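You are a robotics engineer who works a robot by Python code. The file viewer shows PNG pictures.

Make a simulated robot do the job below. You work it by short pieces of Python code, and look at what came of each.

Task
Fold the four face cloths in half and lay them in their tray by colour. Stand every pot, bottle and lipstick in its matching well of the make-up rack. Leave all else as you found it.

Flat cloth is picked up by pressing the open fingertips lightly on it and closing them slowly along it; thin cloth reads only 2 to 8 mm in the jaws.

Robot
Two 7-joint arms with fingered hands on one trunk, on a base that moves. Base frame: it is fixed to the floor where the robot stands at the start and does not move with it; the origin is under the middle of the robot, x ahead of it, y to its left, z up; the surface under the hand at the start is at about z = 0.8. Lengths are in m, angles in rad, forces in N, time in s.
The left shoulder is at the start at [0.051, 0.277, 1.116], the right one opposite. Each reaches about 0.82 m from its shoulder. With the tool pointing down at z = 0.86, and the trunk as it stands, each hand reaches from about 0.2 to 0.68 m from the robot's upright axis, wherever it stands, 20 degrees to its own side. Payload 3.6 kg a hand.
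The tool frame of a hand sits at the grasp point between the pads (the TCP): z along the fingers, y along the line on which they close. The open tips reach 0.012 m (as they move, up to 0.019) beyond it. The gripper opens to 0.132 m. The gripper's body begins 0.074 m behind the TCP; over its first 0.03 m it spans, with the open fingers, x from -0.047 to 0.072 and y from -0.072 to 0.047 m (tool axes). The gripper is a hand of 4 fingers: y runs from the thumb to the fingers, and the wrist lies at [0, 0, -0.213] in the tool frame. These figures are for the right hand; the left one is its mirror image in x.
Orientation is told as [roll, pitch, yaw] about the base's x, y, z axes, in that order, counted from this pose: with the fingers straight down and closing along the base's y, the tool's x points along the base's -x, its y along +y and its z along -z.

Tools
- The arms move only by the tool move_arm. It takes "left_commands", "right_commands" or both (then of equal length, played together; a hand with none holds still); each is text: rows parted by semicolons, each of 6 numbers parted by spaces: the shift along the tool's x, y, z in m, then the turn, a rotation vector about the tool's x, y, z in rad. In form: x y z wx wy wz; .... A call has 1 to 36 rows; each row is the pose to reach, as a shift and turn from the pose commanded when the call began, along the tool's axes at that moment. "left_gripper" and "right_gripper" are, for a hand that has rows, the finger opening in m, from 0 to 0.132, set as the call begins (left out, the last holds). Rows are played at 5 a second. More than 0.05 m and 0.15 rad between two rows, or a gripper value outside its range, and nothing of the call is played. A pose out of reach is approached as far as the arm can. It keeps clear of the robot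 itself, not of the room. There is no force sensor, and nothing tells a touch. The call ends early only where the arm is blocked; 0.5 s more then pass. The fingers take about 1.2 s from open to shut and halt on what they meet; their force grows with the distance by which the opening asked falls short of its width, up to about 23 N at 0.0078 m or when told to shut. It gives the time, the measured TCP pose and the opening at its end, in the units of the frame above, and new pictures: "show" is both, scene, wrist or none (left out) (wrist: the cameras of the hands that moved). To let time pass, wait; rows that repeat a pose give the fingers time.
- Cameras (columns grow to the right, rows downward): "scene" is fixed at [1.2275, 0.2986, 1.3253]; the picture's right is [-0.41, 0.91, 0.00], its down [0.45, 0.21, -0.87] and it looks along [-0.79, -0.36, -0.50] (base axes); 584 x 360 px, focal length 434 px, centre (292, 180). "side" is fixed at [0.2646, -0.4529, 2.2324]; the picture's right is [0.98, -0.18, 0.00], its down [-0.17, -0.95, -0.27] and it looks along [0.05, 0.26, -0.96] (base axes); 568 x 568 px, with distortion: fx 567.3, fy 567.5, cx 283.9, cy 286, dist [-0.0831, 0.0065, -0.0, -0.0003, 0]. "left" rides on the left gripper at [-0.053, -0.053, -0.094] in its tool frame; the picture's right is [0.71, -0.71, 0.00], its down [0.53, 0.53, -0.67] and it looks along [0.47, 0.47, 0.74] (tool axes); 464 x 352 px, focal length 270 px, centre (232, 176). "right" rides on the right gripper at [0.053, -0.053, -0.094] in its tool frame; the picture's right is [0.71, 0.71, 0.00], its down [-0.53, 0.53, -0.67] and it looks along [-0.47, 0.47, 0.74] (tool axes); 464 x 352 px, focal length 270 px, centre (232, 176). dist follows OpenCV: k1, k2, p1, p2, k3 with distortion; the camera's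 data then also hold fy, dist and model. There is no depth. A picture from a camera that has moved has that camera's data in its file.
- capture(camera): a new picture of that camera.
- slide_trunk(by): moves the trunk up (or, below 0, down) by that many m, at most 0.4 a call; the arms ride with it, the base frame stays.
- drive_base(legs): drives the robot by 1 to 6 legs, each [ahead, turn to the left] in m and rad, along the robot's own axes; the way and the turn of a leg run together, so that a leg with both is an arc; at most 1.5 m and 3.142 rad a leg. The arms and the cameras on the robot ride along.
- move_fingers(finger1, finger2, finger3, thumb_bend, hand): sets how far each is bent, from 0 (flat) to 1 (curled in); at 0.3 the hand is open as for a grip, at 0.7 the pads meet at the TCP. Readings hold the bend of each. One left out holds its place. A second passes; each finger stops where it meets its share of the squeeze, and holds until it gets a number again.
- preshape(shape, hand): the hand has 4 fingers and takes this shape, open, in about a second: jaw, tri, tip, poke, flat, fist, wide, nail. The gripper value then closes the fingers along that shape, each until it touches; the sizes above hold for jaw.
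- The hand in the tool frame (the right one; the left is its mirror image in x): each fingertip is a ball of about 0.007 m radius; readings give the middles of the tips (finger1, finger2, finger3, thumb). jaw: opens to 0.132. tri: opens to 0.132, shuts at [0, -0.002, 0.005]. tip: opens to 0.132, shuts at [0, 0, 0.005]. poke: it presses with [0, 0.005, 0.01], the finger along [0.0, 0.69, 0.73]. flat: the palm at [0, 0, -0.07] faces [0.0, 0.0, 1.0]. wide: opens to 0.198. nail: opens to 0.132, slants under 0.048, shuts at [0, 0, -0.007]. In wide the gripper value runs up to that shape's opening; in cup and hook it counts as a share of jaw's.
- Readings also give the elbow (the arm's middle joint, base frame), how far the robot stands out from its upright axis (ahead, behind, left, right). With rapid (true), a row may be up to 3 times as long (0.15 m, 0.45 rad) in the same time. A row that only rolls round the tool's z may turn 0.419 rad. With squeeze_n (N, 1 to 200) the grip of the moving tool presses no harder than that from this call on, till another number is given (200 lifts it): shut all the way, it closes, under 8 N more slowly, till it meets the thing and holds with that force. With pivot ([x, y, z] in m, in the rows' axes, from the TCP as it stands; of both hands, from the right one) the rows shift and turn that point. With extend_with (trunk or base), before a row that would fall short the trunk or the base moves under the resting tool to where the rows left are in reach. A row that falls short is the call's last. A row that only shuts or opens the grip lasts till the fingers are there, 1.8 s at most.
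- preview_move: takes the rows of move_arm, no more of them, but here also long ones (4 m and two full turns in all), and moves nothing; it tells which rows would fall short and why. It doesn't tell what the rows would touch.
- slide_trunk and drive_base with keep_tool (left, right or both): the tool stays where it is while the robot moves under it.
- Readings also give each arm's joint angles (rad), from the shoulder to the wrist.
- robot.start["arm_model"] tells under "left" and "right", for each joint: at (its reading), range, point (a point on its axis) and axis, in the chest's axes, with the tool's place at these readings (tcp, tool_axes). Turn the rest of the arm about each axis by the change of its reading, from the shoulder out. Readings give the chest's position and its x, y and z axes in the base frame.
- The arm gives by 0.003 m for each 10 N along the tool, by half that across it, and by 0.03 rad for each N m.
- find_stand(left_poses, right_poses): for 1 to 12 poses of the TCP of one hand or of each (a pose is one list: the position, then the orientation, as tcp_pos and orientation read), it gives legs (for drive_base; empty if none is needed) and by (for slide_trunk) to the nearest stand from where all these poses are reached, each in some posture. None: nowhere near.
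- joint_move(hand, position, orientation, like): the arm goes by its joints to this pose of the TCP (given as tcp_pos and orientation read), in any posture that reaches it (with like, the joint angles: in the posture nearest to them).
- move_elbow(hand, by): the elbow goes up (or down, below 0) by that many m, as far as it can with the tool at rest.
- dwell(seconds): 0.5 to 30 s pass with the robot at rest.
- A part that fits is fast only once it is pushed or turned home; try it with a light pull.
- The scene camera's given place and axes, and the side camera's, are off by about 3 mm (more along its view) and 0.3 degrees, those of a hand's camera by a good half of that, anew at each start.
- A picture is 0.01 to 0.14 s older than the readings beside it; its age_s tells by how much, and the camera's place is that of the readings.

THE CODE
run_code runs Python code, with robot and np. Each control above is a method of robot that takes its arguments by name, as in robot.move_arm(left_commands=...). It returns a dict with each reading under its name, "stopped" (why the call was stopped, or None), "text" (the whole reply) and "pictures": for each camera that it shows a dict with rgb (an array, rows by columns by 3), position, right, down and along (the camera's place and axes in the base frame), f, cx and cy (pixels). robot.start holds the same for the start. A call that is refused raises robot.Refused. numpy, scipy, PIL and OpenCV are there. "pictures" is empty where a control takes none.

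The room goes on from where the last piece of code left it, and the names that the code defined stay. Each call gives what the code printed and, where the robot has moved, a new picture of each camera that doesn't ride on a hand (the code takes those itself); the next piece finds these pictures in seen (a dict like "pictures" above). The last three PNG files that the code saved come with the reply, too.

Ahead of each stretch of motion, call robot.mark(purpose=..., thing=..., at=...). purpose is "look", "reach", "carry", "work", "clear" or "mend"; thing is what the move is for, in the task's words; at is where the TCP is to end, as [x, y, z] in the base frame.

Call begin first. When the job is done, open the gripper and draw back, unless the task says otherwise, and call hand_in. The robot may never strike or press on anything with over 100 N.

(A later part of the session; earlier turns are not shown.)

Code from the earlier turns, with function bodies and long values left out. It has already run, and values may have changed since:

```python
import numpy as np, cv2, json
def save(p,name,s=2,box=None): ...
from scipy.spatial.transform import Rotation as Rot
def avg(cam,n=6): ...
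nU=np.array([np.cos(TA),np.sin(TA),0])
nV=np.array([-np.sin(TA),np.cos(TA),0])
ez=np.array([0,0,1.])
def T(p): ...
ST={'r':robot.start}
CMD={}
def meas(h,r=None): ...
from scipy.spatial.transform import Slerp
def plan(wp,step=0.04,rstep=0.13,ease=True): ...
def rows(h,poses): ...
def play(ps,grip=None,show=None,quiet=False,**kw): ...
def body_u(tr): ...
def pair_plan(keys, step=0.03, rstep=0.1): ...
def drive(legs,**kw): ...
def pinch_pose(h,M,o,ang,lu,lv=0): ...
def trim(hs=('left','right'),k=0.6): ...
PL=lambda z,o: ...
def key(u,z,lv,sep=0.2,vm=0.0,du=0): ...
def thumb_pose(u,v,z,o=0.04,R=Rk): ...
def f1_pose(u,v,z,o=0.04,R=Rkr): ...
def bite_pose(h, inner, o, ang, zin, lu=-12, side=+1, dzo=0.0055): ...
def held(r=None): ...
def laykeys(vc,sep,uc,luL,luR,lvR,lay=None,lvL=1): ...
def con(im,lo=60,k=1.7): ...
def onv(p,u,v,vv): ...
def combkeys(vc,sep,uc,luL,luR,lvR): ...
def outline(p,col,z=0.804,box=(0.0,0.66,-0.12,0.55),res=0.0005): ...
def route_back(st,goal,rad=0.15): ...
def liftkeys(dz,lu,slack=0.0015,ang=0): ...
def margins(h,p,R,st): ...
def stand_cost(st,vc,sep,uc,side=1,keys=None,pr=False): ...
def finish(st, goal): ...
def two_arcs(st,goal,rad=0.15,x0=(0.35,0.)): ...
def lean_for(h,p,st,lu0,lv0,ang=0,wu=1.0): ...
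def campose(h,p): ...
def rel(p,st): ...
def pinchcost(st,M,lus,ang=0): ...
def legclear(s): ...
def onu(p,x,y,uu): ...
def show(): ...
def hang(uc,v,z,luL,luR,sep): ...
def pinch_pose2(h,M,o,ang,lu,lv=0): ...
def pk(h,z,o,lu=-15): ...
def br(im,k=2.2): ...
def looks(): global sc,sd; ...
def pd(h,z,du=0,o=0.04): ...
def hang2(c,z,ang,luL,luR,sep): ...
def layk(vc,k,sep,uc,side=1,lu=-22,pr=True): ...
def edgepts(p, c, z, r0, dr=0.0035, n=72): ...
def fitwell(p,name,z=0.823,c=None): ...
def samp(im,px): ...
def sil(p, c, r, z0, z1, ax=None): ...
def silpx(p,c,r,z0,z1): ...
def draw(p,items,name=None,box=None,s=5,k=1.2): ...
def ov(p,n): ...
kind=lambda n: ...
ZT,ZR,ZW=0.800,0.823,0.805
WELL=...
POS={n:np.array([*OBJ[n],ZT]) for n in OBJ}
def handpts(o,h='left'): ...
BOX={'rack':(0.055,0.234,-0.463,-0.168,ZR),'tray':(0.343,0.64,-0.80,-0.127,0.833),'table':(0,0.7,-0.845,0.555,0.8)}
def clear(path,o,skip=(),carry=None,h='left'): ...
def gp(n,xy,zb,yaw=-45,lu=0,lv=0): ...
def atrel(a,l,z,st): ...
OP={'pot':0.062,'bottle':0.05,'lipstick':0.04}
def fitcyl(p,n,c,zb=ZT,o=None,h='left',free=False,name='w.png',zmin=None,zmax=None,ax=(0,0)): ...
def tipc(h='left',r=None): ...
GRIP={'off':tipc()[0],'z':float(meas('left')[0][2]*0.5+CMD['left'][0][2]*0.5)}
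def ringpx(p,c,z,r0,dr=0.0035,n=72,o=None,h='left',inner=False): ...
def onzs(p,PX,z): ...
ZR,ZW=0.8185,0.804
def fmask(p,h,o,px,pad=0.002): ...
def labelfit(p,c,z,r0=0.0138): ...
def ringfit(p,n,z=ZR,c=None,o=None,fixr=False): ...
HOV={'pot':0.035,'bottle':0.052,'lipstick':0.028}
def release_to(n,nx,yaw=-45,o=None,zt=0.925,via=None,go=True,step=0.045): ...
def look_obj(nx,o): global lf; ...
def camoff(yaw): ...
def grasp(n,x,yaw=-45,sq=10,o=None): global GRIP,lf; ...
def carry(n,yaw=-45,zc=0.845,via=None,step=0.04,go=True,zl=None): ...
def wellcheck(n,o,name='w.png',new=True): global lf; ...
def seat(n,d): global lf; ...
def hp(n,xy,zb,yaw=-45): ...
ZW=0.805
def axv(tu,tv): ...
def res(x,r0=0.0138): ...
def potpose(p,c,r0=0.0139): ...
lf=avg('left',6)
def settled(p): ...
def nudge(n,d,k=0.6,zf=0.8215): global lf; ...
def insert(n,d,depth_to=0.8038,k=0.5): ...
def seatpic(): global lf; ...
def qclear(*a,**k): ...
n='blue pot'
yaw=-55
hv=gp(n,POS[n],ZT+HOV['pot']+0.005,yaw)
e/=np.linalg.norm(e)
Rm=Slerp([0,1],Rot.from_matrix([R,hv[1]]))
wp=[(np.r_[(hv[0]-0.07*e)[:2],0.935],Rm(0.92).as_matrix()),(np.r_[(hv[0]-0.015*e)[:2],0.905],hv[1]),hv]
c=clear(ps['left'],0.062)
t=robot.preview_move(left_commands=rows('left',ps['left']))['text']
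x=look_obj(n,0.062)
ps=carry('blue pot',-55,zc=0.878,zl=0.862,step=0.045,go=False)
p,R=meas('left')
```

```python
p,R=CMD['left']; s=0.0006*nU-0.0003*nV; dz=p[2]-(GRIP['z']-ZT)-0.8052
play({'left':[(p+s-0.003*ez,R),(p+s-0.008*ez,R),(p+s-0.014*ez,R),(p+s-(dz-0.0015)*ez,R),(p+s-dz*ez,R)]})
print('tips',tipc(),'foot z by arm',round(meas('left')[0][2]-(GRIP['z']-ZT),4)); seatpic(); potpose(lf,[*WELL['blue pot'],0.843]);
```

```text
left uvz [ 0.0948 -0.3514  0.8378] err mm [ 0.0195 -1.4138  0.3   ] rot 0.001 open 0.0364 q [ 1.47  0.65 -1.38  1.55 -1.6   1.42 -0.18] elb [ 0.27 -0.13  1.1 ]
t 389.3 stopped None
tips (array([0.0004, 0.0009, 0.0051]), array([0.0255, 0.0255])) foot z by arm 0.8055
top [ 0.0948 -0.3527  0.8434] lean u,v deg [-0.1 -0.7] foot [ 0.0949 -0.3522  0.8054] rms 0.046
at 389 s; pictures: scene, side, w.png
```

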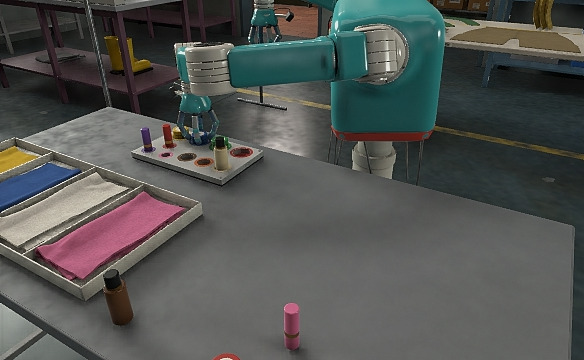

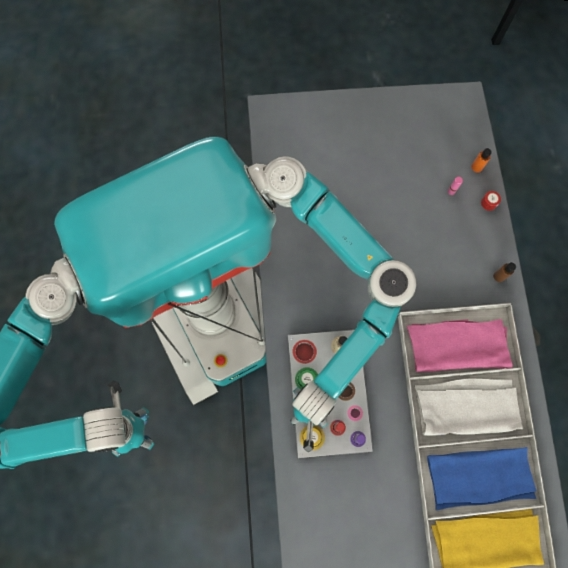

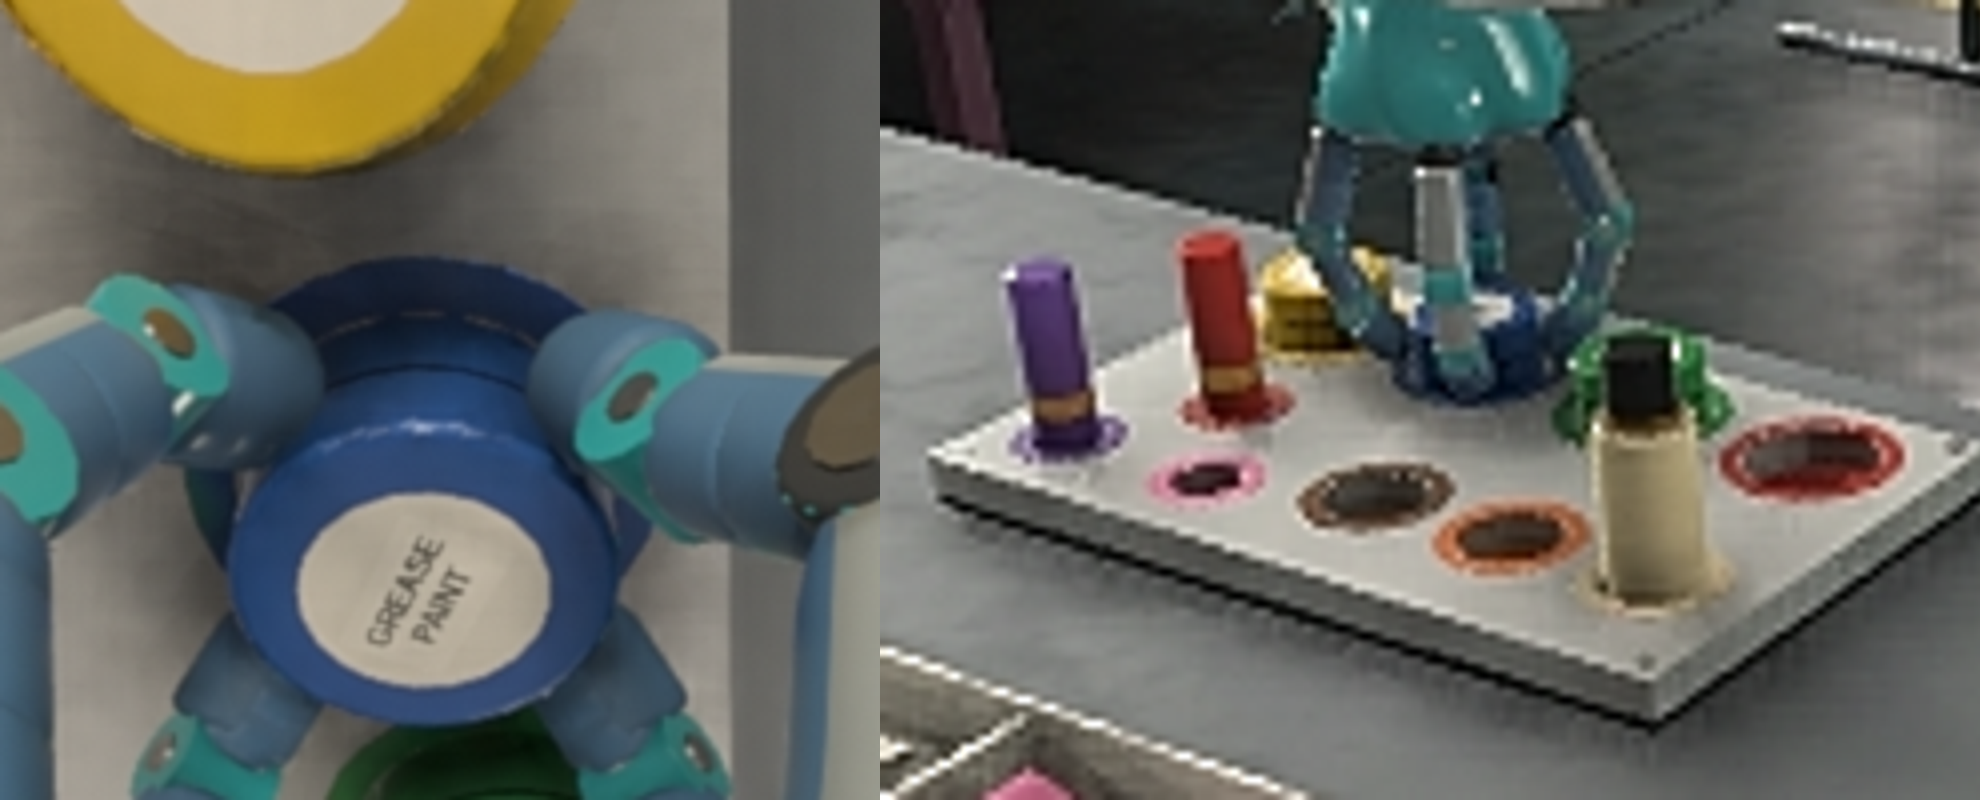

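```python
def release_to(n,nx,yaw=-45,o=None,zt=0.935,zc=None,via=None,go=True,step=0.045,hov=0.0):
    POS[n]=np.r_[WELL[n],ZW]; o=o or max(OP[kind(n)],OP[kind(nx)])
    p,R=CMD['left']; hv=gp(nx,POS[nx],ZT+HOV[kind(nx)]+hov,yaw); d=hv[0]-p; d[2]=0; L=np.linalg.norm(d); e=d/L
    zc=zc or max(POS[n][2]+{'pot':0.038,'bottle':0.093,'lipstick':0.075}[kind(n)]+0.02,p[2]+0.02)
    Rm=Slerp([0,1],Rot.from_matrix([R,hv[1]]))
    wp=[(np.r_[p[:2],zc],R),(np.r_[(p+e*0.04)[:2],max(zt,zc+0.004)],Rm(0.08).as_matrix())]+(via or [])+[(np.r_[(hv[0]-e*0.06)[:2],max(zt-0.005,hv[0][2]+0.015)],Rm(0.92).as_matrix()),(np.r_[(hv[0]-e*0.012)[:2],0.45*max(zt,hv[0][2]+0.015)+0.55*hv[0][2]],hv[1]),hv]
    ps=plan({'left':wp},step); ps['left']=[(p+0.0005*ez,R)]*1+ps['left']
    c=clear(ps['left'][1:],o,skip=(n,)); c2=clear(ps['left'][1:],o,skip=[k for k in list(POS)+list(BOX) if k!=n])
    t=robot.preview_move(left_commands=rows('left',ps['left']))['text']; print(len(ps['left']),t[:200].split('\n')[0])
    if not go: return ps
    assert t.startswith('every') and c>0.004 and c2>0.002
    robot.mark(purpose='clear',thing=n,at=wp[0][0].tolist())
    play({'left':ps['left'][:1]},grip={'left':o},quiet=True)
    robot.mark(purpose='reach',thing=nx,at=gp(nx,POS[nx],ZT,yaw)[0].tolist())
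    play({'left':ps['left'][1:]})
    return look_obj(nx,o)
WELL['blue pot']=np.array([0.0951,-0.3505])
ps=release_to('blue pot','red pot',-48,o=0.057,zc=0.905,zt=0.94,go=False,hov=0.005)
```

```text
clear: [('yellow pot', 0.012), ('red lipstick', 0.013), ('rack', 0.014)]
clear: [('blue pot', 0.005)]
22 every row is in reach
at 389 s; pictures: scene, side
```

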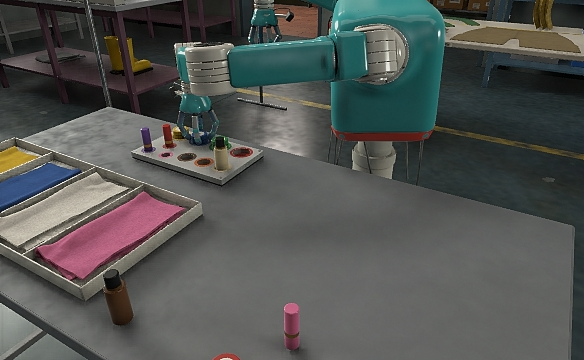

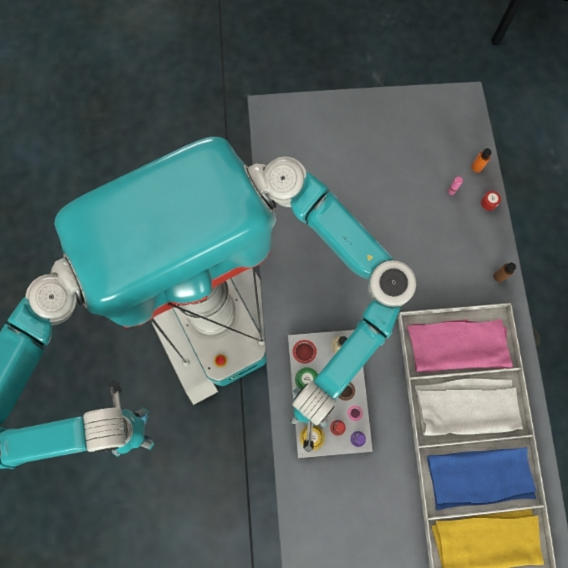

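```python
x=release_to('blue pot','red pot',-48,o=0.057,zc=0.905,zt=0.94,hov=0.005); top,n_,ft=potpose(lf,[x[0],x[1],0.838])
```

```text
clear: [('yellow pot', 0.012), ('red lipstick', 0.013), ('rack', 0.014)]
clear: [('blue pot', 0.005)]
22 every row is in reach
left uvz [0.6379 0.1637 0.8729] err mm [-0.1126  2.6729 -1.1   ] rot 0.004 open 0.0558 q [ 0.96  1.87 -1.67  0.94 -0.83  1.2  -2.13] elb [0.37 0.22 1.17]
t 395.1 stopped None
red pot fit [0.6411 0.1611 0.0215 0.    ] n 47 mad px 0.52
label [0.641  0.1598 0.0138]
shift mm [ 3.  -1.2]
top [0.6411 0.1603 0.8371] lean u,v deg [-0.1 -0.5] foot [0.6411 0.1606 0.7991] rms 0.055
at 395 s; pictures: scene, side, w.png
```

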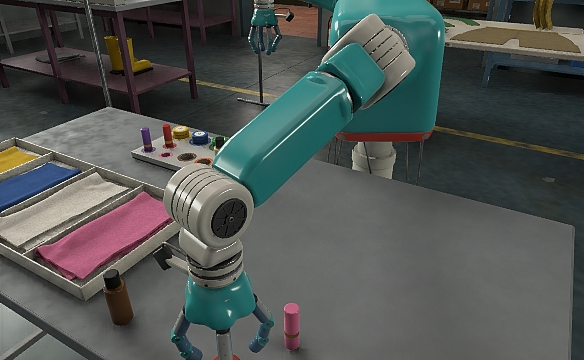

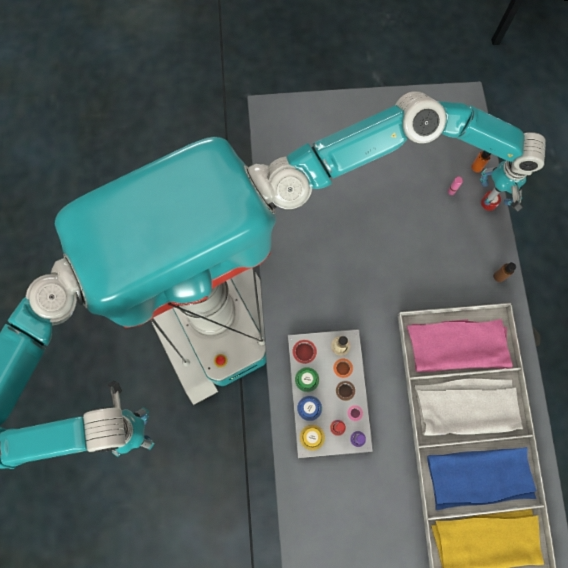

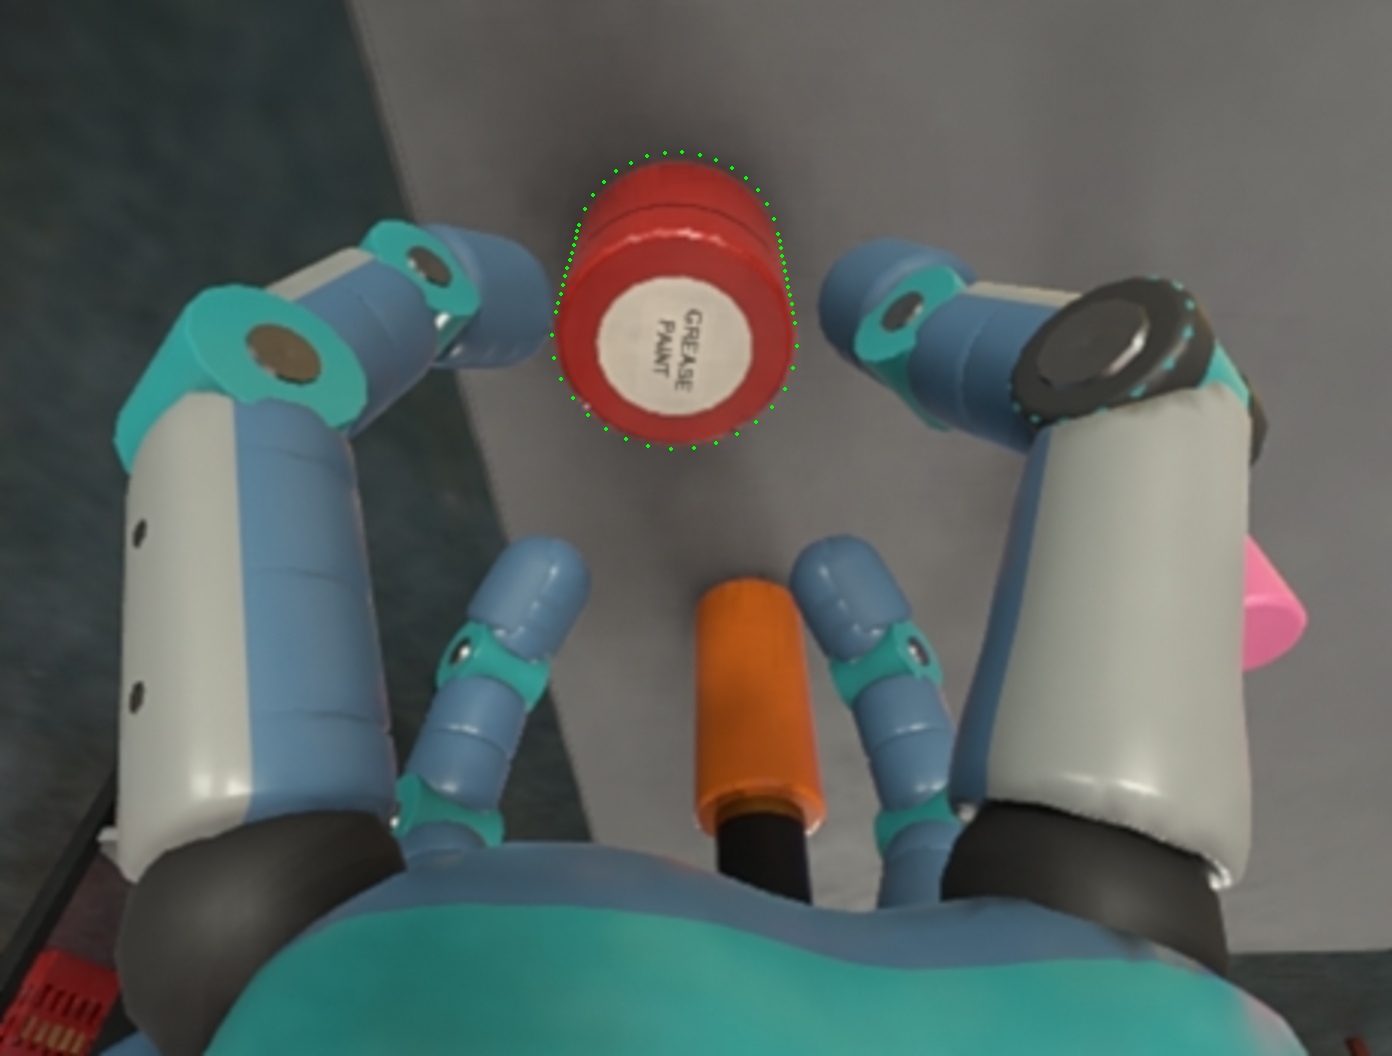

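```python
grasp('red pot',np.array([0.6411,0.1604]),-48,sq=10,o=0.061); GRIP['z']=float(0.75*meas('left')[0][2]+0.25*CMD['left'][0][2])
def carry(n,yaw=-45,zc=0.845,via=None,step=0.045,go=True,zl=None,last=None,zh=0.010):
    p,R=CMD['left']; hv=hp(n,WELL[n],ZR+zh,yaw); d=hv[0]-p; d[2]=0; L=np.linalg.norm(d); e=d/L; dz=GRIP['z']-ZT; o=ST['r']['left_opening']+0.004
    Rm=Slerp([0,1],Rot.from_matrix([R,hv[1]])); zl=zl or zc
    last=last or (np.r_[(hv[0]-e*0.03)[:2],dz+zc],Rm(0.97).as_matrix())
    wp=[(np.r_[p[:2],dz+ZT+0.55*(zl-ZT)],R),(np.r_[(p+e*0.04)[:2],dz+zl],Rm(0.08).as_matrix())]+(via or [])+[last,(np.r_[hv[0][:2],dz+ZR+zh+0.55*(zc-ZR-zh)],hv[1]),(hv[0]+0.008*ez,hv[1])]
    ps=plan({'left':wp},step); ps['left'].append(hv)
    c=clear(ps['left'],o,skip=(n,'table'),carry=(n,dz))
    t=robot.preview_move(left_commands=rows('left',ps['left']))['text']; print(len(ps['left']),t[:300].split('\n')[0])
    if not go: return ps
    assert t.startswith('every') and c>0.004
    robot.mark(purpose='carry',thing=n,at=hp(n,WELL[n],ZW,yaw)[0].tolist())
    play(ps); POS[n][2]=-1
    return wellcheck(n,o)
WELL['red pot']=WELL['red pot']+np.array([0,-0.001]); print(WELL['red pot'])
ps=carry('red pot',-45,zc=0.895,zl=0.865,via=[hp('red pot',(0.23,-0.10),0.905)],last=hp('red pot',(0.112,-0.185),0.895),go=False)
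```

```text
clear: [('table', 0.021), ('pink lipstick', 0.041), ('orange bottle', 0.049)]
left uvz [0.6414 0.1569 0.8335] err mm [ 1.2298 -2.5623 -0.5   ] rot 0.005 open 0.0401 q [ 0.88  1.79 -1.69  0.91 -0.76  1.12 -2.15] elb [0.37 0.2  1.16]
t 397.7 stopped None
grip (array([0.0006, 0.0028, 0.0047]), array([0.0259, 0.026 ])) 0.83375
[ 0.0956 -0.2089]
clear: [('rack', 0.01), ('green pot', 0.023), ('cream bottle', 0.027)]
19 every row is in reach
at 398 s; pictures: scene, side, w.png
```

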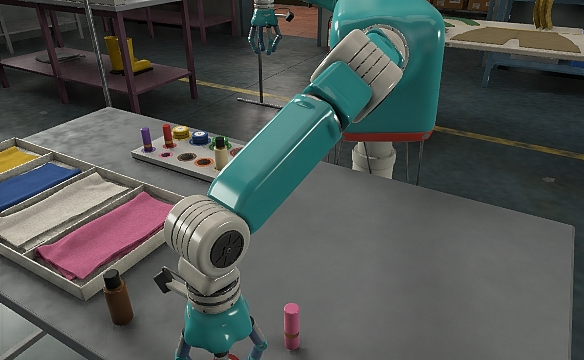

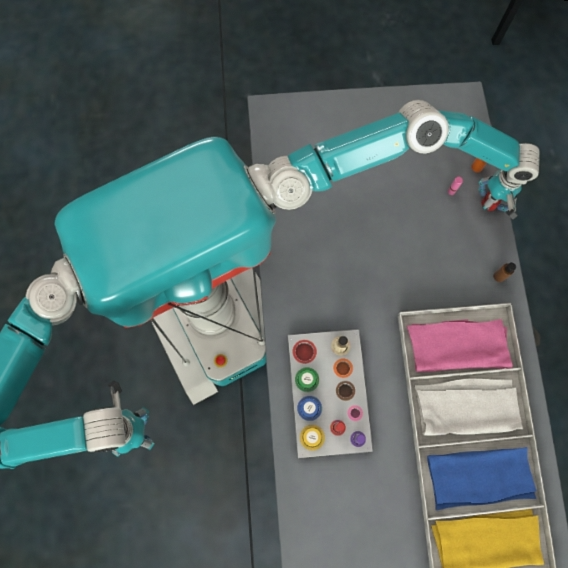

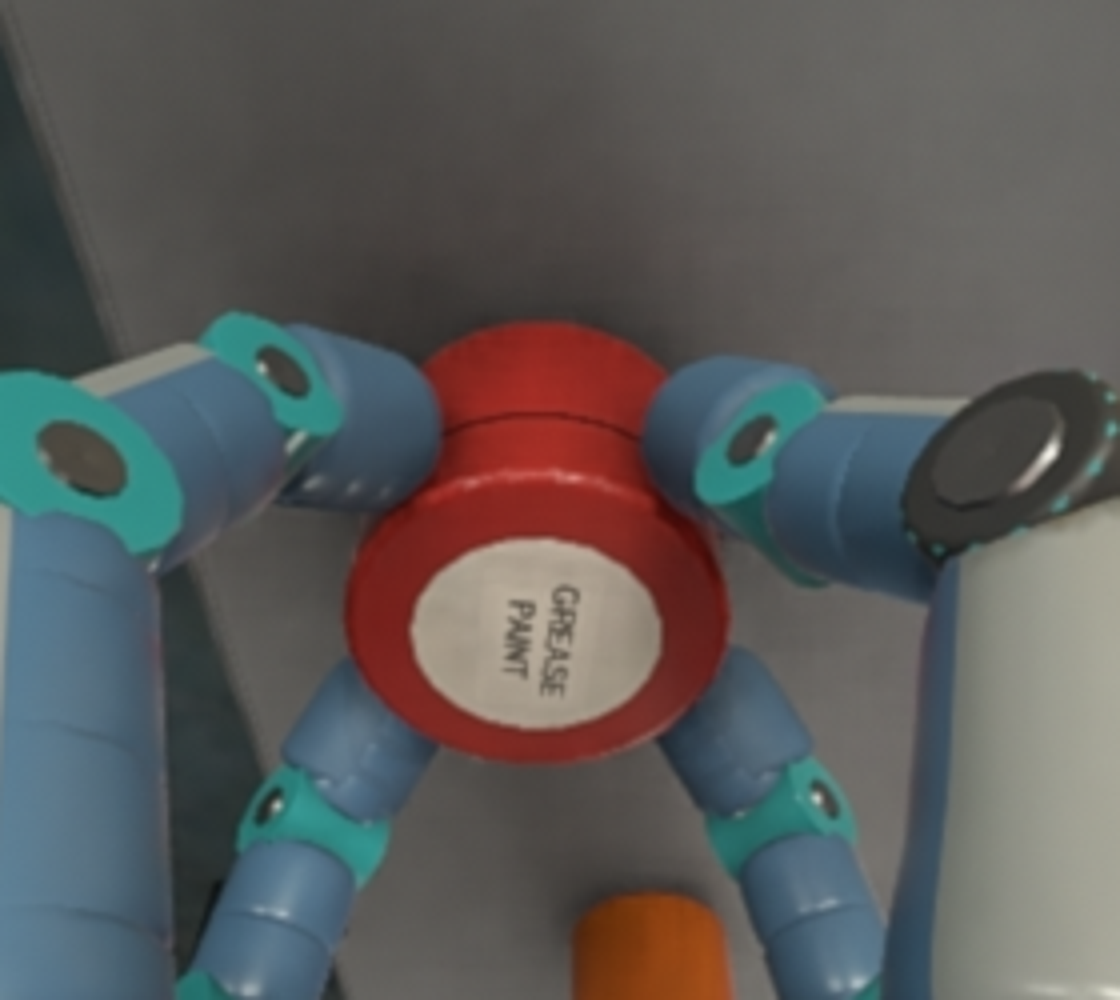

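```python
d=carry('red pot',-45,zc=0.895,zl=0.865,via=[hp('red pot',(0.23,-0.10),0.905)],last=hp('red pot',(0.112,-0.185),0.895))
p,R=meas('left'); top,n_,ft=potpose(lf,[*WELL['red pot'],p[2]-GRIP['z']+0.838])
print(T(settled(lf)[0]).round(4),T(CMD['left'][0]).round(4))
```

```text
clear: [('rack', 0.01), ('green pot', 0.023), ('cream bottle', 0.027)]
19 every row is in reach
left uvz [ 0.0945 -0.2159  0.862 ] err mm [ 1.0827 -3.8689 -0.125 ] rot 0.003 open 0.0385 q [ 1.43  0.95 -1.33  2.18 -1.62  1.46  0.32] elb [ 0.34 -0.06  1.11]
t 402.0 stopped None
red pot fit [ 0.0962 -0.2104  0.0215  0.    ] n 19 mad px 0.34
label [ 0.0962 -0.2126  0.0138]
foot by touch [ 0.0958 -0.2136  0.8284] by camera [ 0.0962 -0.2126] well map [ 0.0956 -0.2089] seen (array([ 0.0956, -0.2077,  0.0301]), 14, 0.2)
[('green pot', [0.7, 1.0], 20), ('cream bottle', [-0.2, 0.8], 14), ('orange bottle', [-0.1, 1.1], 33)]
well - foot, mm: camera [-0.6  4.9] touch [-0.2  5.9]
top [ 0.0962 -0.212   0.8656] lean u,v deg [ 0.4 -0.2] foot [ 0.096  -0.2118  0.8276] rms 0.053
[ 0.0952 -0.2137  0.8619] [ 0.0934 -0.212   0.8621]
at 402 s; pictures: scene, side, w.png
```

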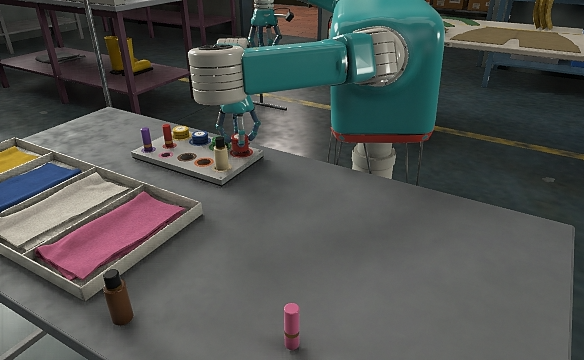

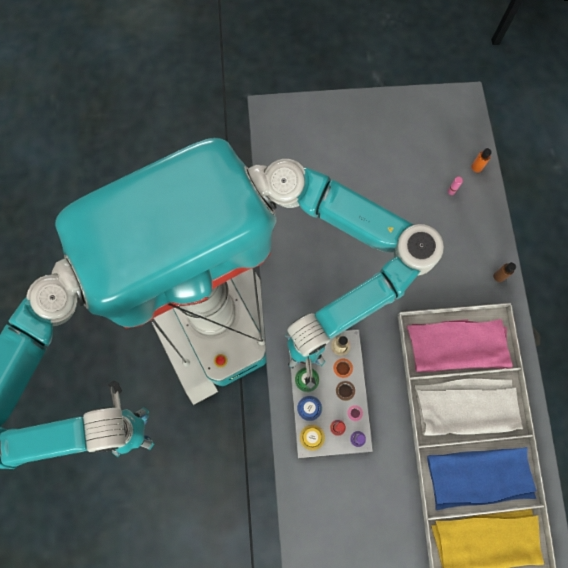

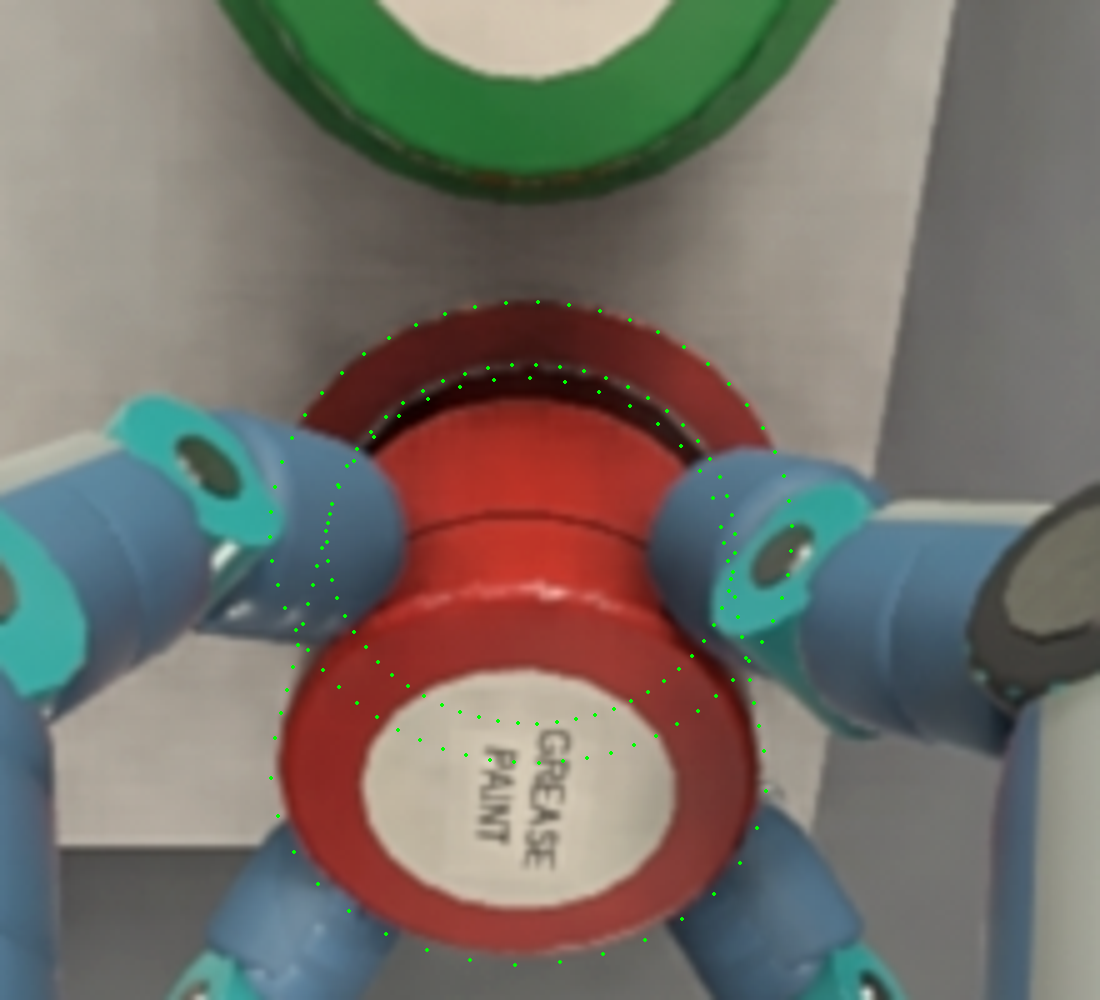

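```python
p,R=CMD['left']; s=0.0002*nU+0.0034*nV; a0=settled(lf)[0]
play({'left':[(p+s-0.003*ez,R),(p+s-0.0065*ez,R)]},quiet=True); lf=avg('left',4); a1=settled(lf)[0]; print('moved',((T(a1)-T(a0))*1000).round(1),'err',((T(a1)-T(CMD['left'][0]))*1000).round(1))
top,n_,ft=potpose(lf,[*WELL['red pot'],a1[2]-GRIP['z']+0.838]); print(ringfit(lf,'red pot',o=0.043,fixr=True),ringfit(lf,'orange bottle',o=0.043,fixr=True),WELL['orange bottle'])
save(lf,'w.png',5,(122,10,342,210))
```

```text
moved [-1.8  0.8 -5.9] err [-0.3 -4.3  0.4]
top [ 0.0943 -0.2112  0.8597] lean u,v deg [ 0.2 -0.2] foot [ 0.0942 -0.2111  0.8217] rms 0.049
(array([ 0.0954, -0.2091,  0.0301]), 16, 0.00016669520985219588) (array([ 0.1876, -0.2575,  0.0241]), 30, 0.0001163713154011683) [ 0.1876 -0.2572]
at 403 s; pictures: scene, side, w.png
```

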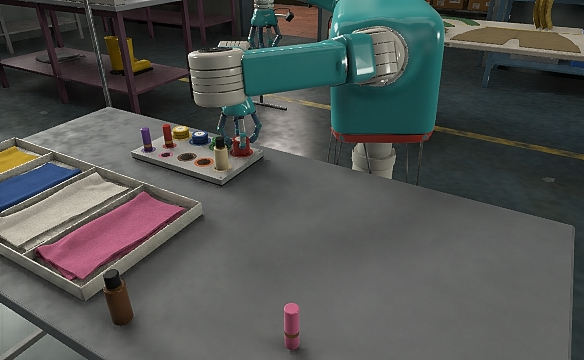

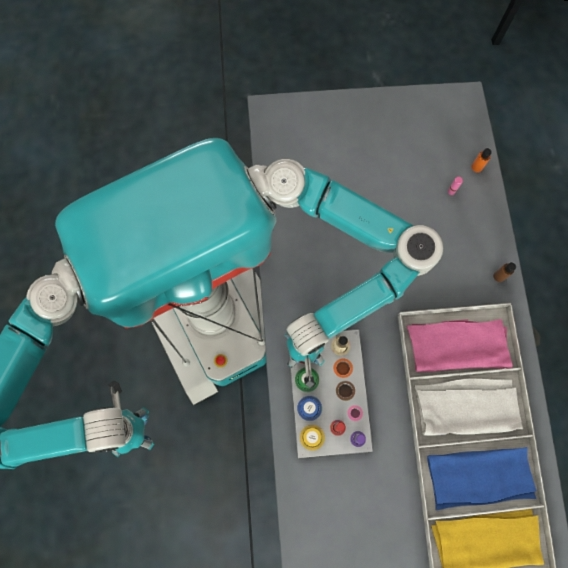

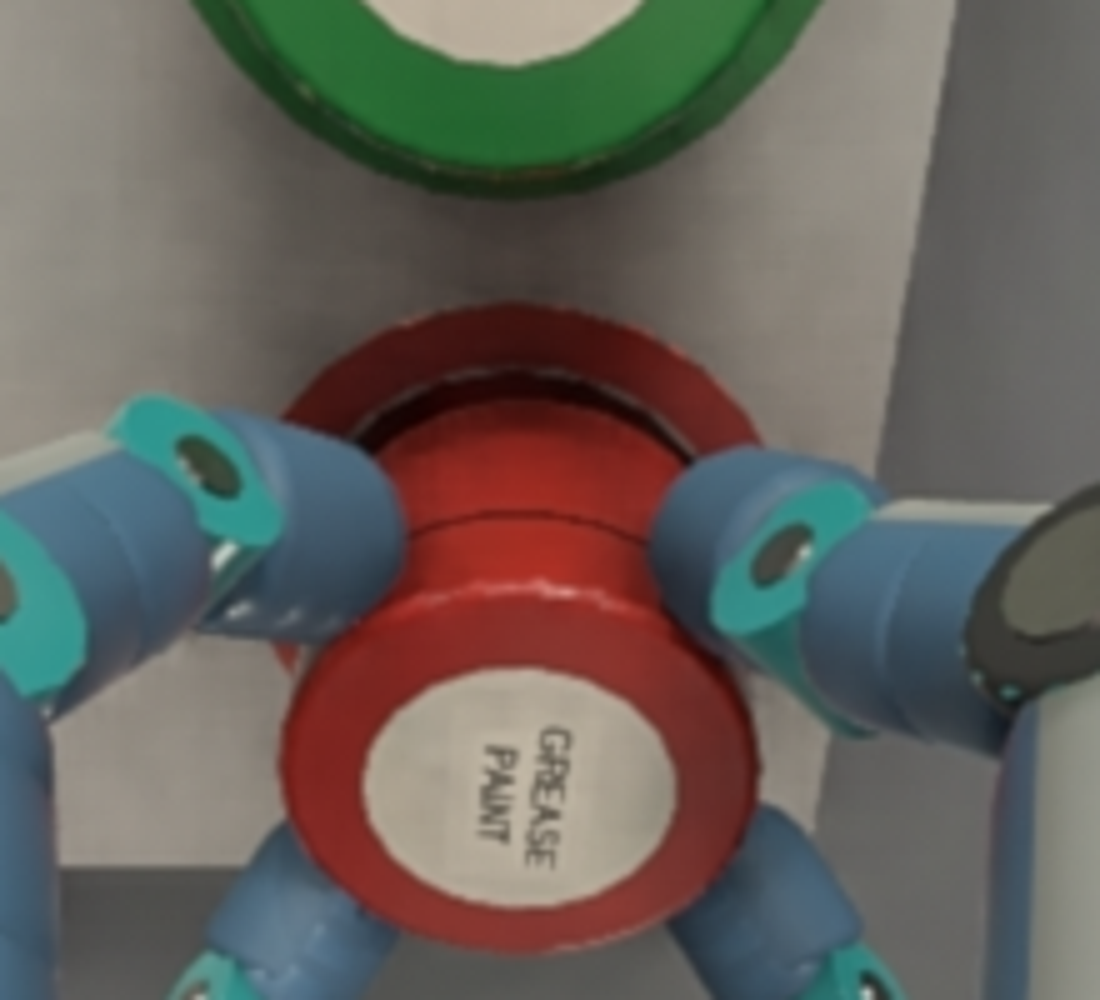

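```python
p,R=CMD['left']; s=0.0010*nU+0.0006*nV; dz=p[2]-(GRIP['z']-ZT)-0.8045
play({'left':[(p+s-0.001*ez,R),(p+s-0.006*ez,R),(p+s*0.7-0.012*ez,R),(p+s*0.5-(dz-0.0015)*ez,R),(p+s*0.5-dz*ez,R)]})
print('tips',tipc(),'foot z by arm',round(meas('left')[0][2]-(GRIP['z']-ZT),4)); seatpic(); potpose(lf,[*WELL['red pot'],0.843]);
```

```text
left uvz [ 0.0939 -0.2112  0.8399] err mm [-0.1836 -2.9021  1.775 ] rot 0.003 open 0.0382 q [ 1.38  0.93 -1.36  2.18 -1.68  1.43  0.33] elb [ 0.34 -0.06  1.1 ]
t 404.4 stopped None
tips (array([0.0007, 0.0025, 0.0045]), array([0.026 , 0.0255])) foot z by arm 0.8063
top [ 0.0956 -0.2109  0.8424] lean u,v deg [ 0.  -0.4] foot [ 0.0956 -0.2107  0.8044] rms 0.051
at 404 s; pictures: scene, side, w.png
```

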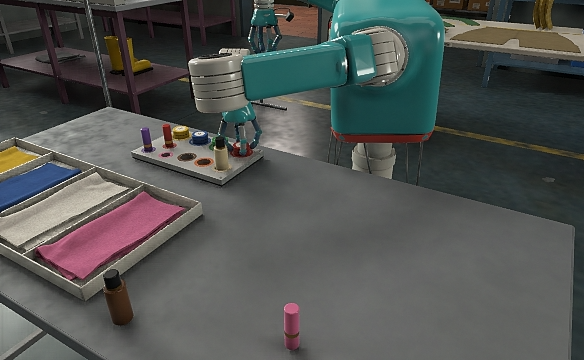

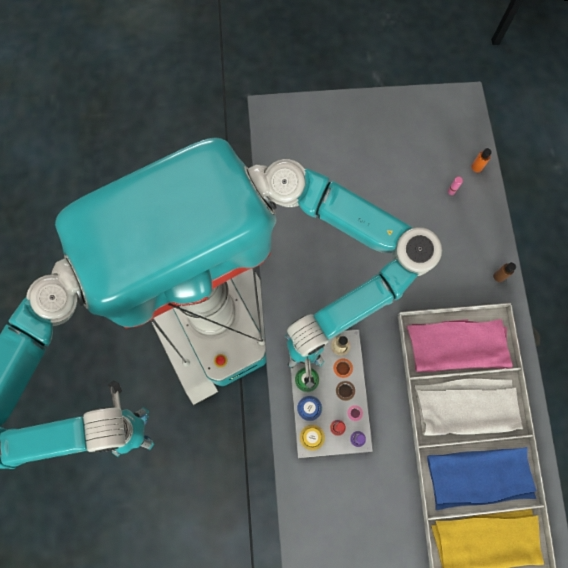

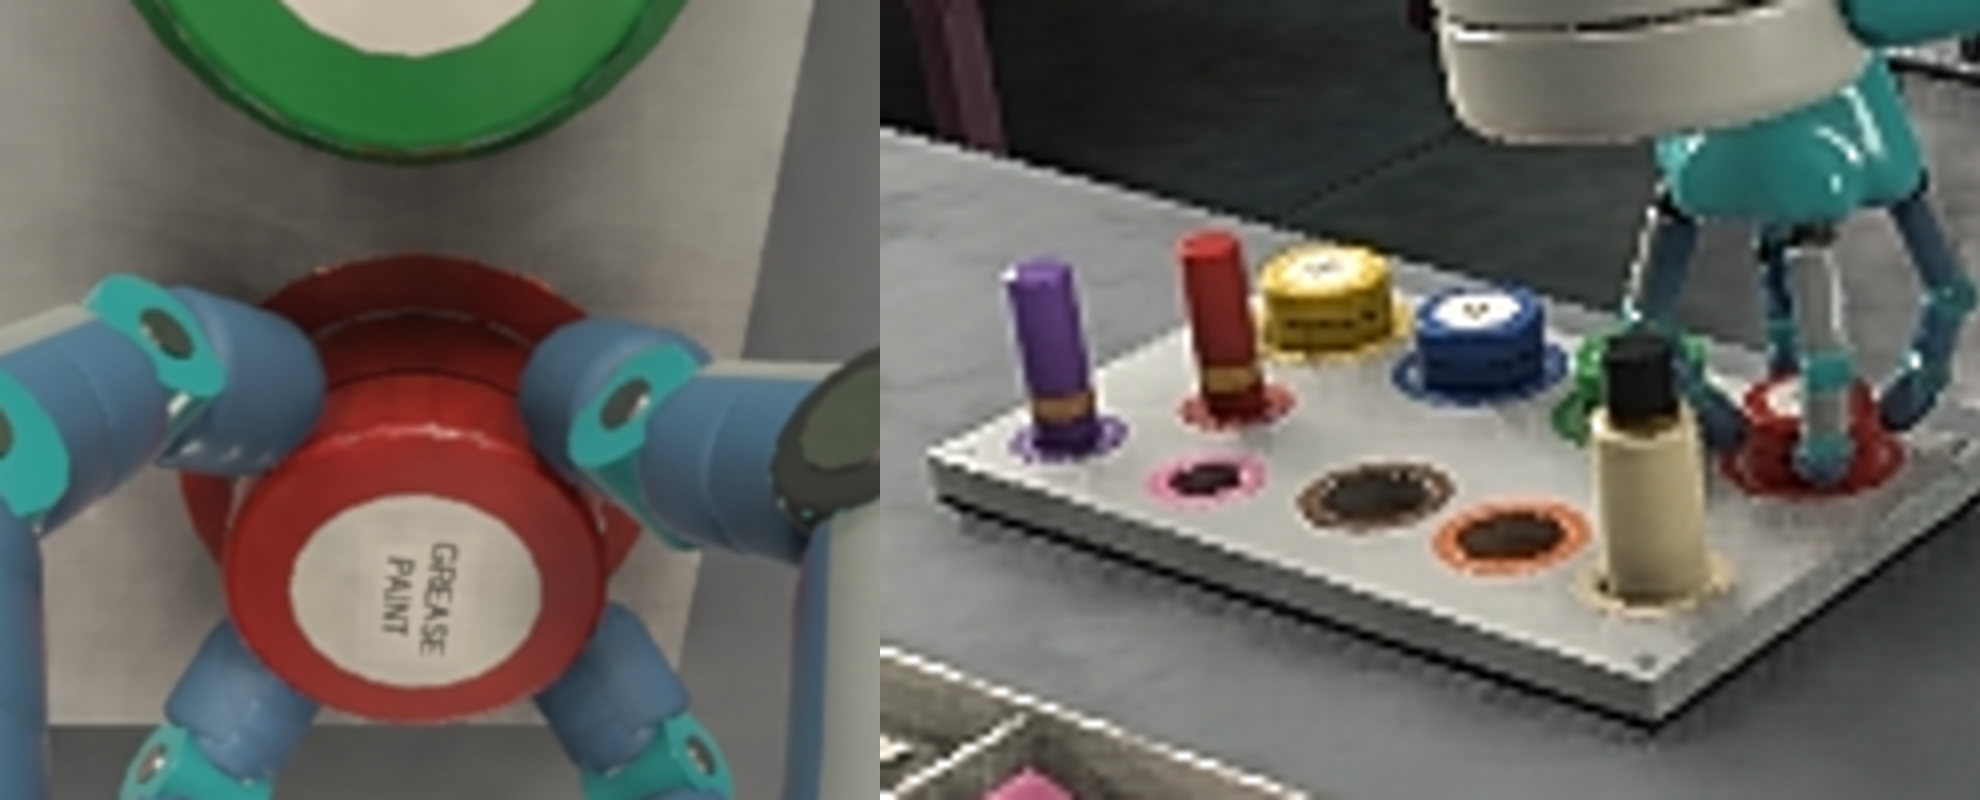

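```python
x=release_to('red pot','pink lipstick',-24,o=0.057,zc=0.912,zt=0.94,hov=0.005); x2=fitcyl(lf,'pink lipstick',x,o=0.057,free='z',name=None)
```

```text
clear: [('rack', 0.015), ('green pot', 0.02), ('pink lipstick', 0.024)]
clear: [('red pot', 0.004)]
18 every row is in reach
left uvz [0.539  0.1995 0.8973] err mm [ 0.0371 -2.4675 -0.2   ] rot 0.007 open 0.0564 q [ 1.22  2.28 -1.82  1.56 -1.08  1.12 -1.48] elb [0.3  0.31 1.22]
t 409.6 stopped None
pink lipstick fit [0.5415 0.204  0.0102 0.    ] n 56 mad px 0.24
shift mm [2.5 2. ]
pink lipstick fit [ 0.5412  0.2053  0.0106 -0.0022] n 56 mad px 0.06
at 410 s; pictures: scene, side, w.png
```

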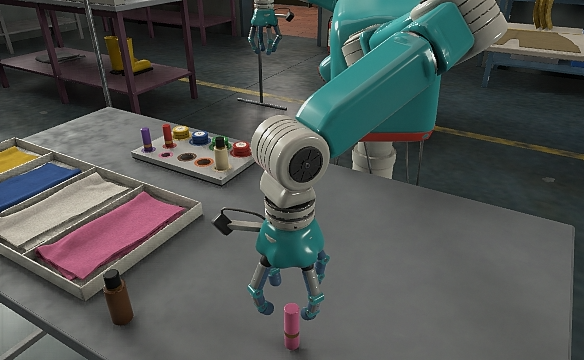

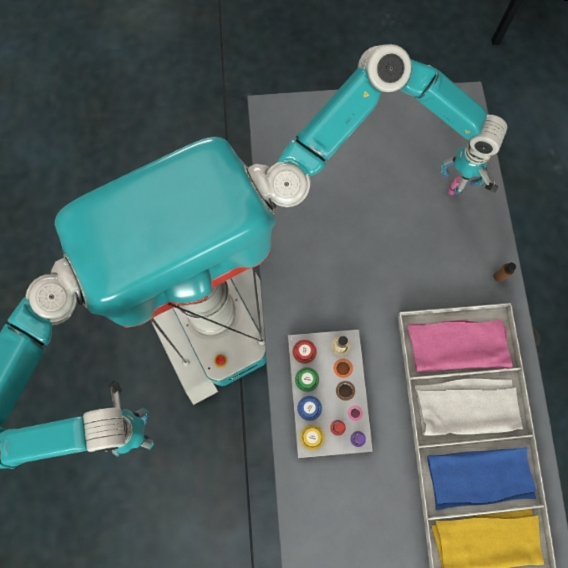

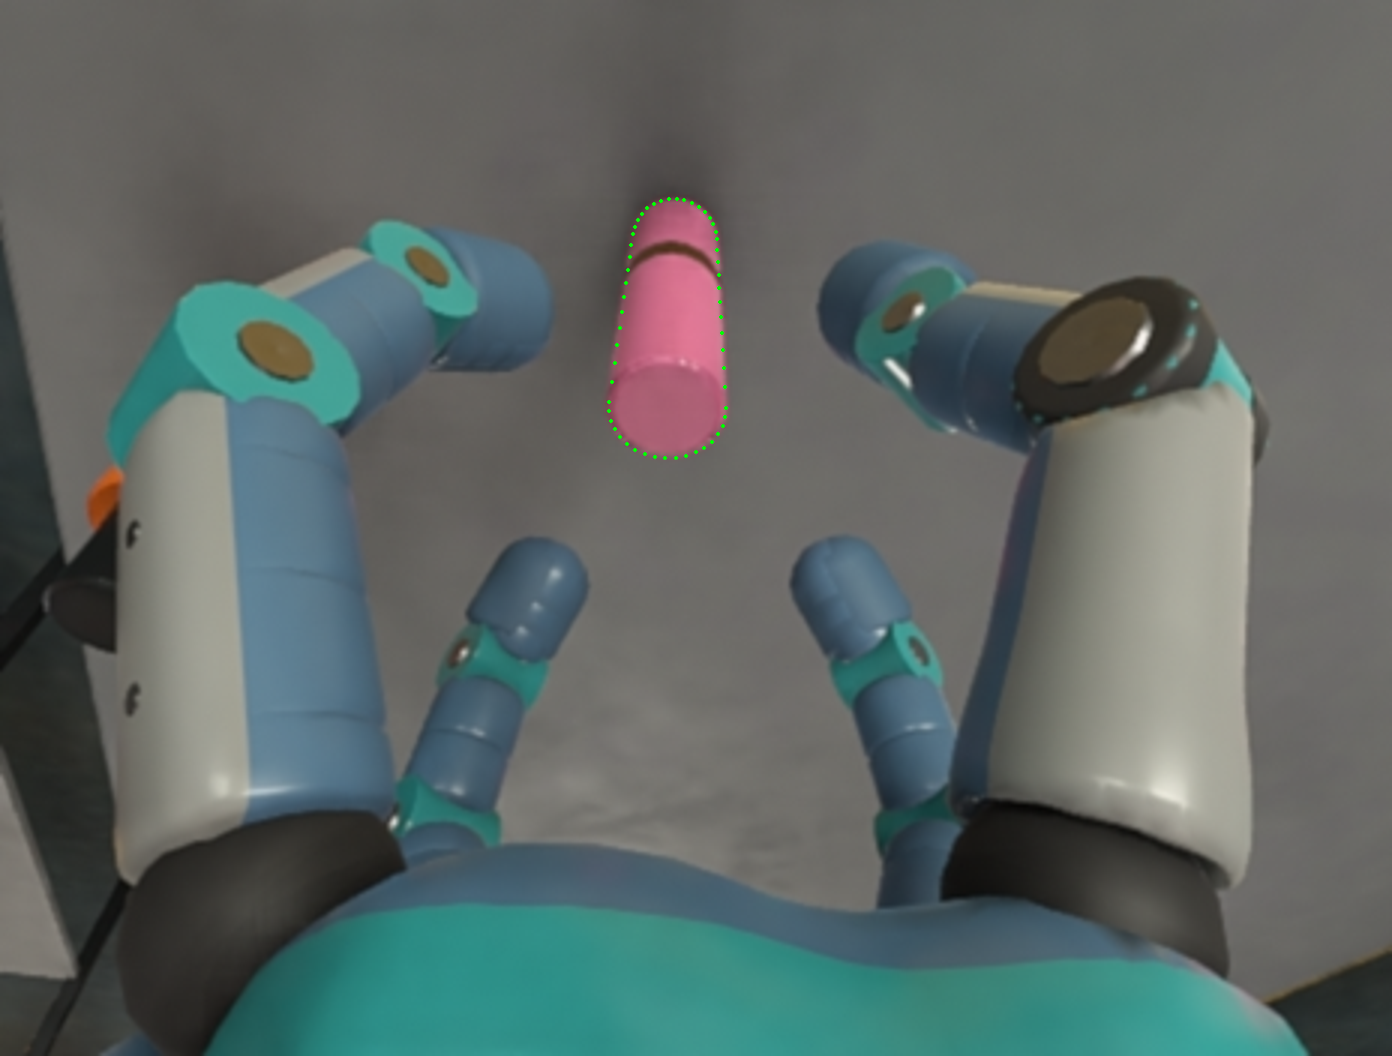

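```python
grasp('pink lipstick',np.array([0.5414,0.2046]),-24,sq=7,o=0.036); GRIP['z']=float(0.75*meas('left')[0][2]+0.25*CMD['left'][0][2]); print(BOX)
ps=carry('pink lipstick',-24,zc=0.862,zl=0.862,go=False)
```

```text
clear: [('orange bottle', 0.049), ('table', 0.052), ('brown bottle', 0.174)]
left uvz [0.541  0.2036 0.8652] err mm [0.1297 0.2081 0.7   ] rot 0.005 open 0.0154 q [ 1.2   2.23 -1.91  1.54 -1.04  1.02 -1.49] elb [0.31 0.3  1.22]
t 411.7 stopped None
grip (array([-0.0016,  0.0006,  0.0053]), array([0.0146, 0.0143])) 0.86485
{'rack': (0.057, 0.24, -0.465, -0.163, 0.8185), 'tray': (0.343, 0.64, -0.8, -0.127, 0.833), 'table': (0, 0.7, -0.845, 0.555, 0.8)}
clear: [('rack', 0.01), ('red lipstick', 0.021), ('purple lipstick', 0.026)]
19 every row is in reach
at 412 s; pictures: scene, side, w.png
```

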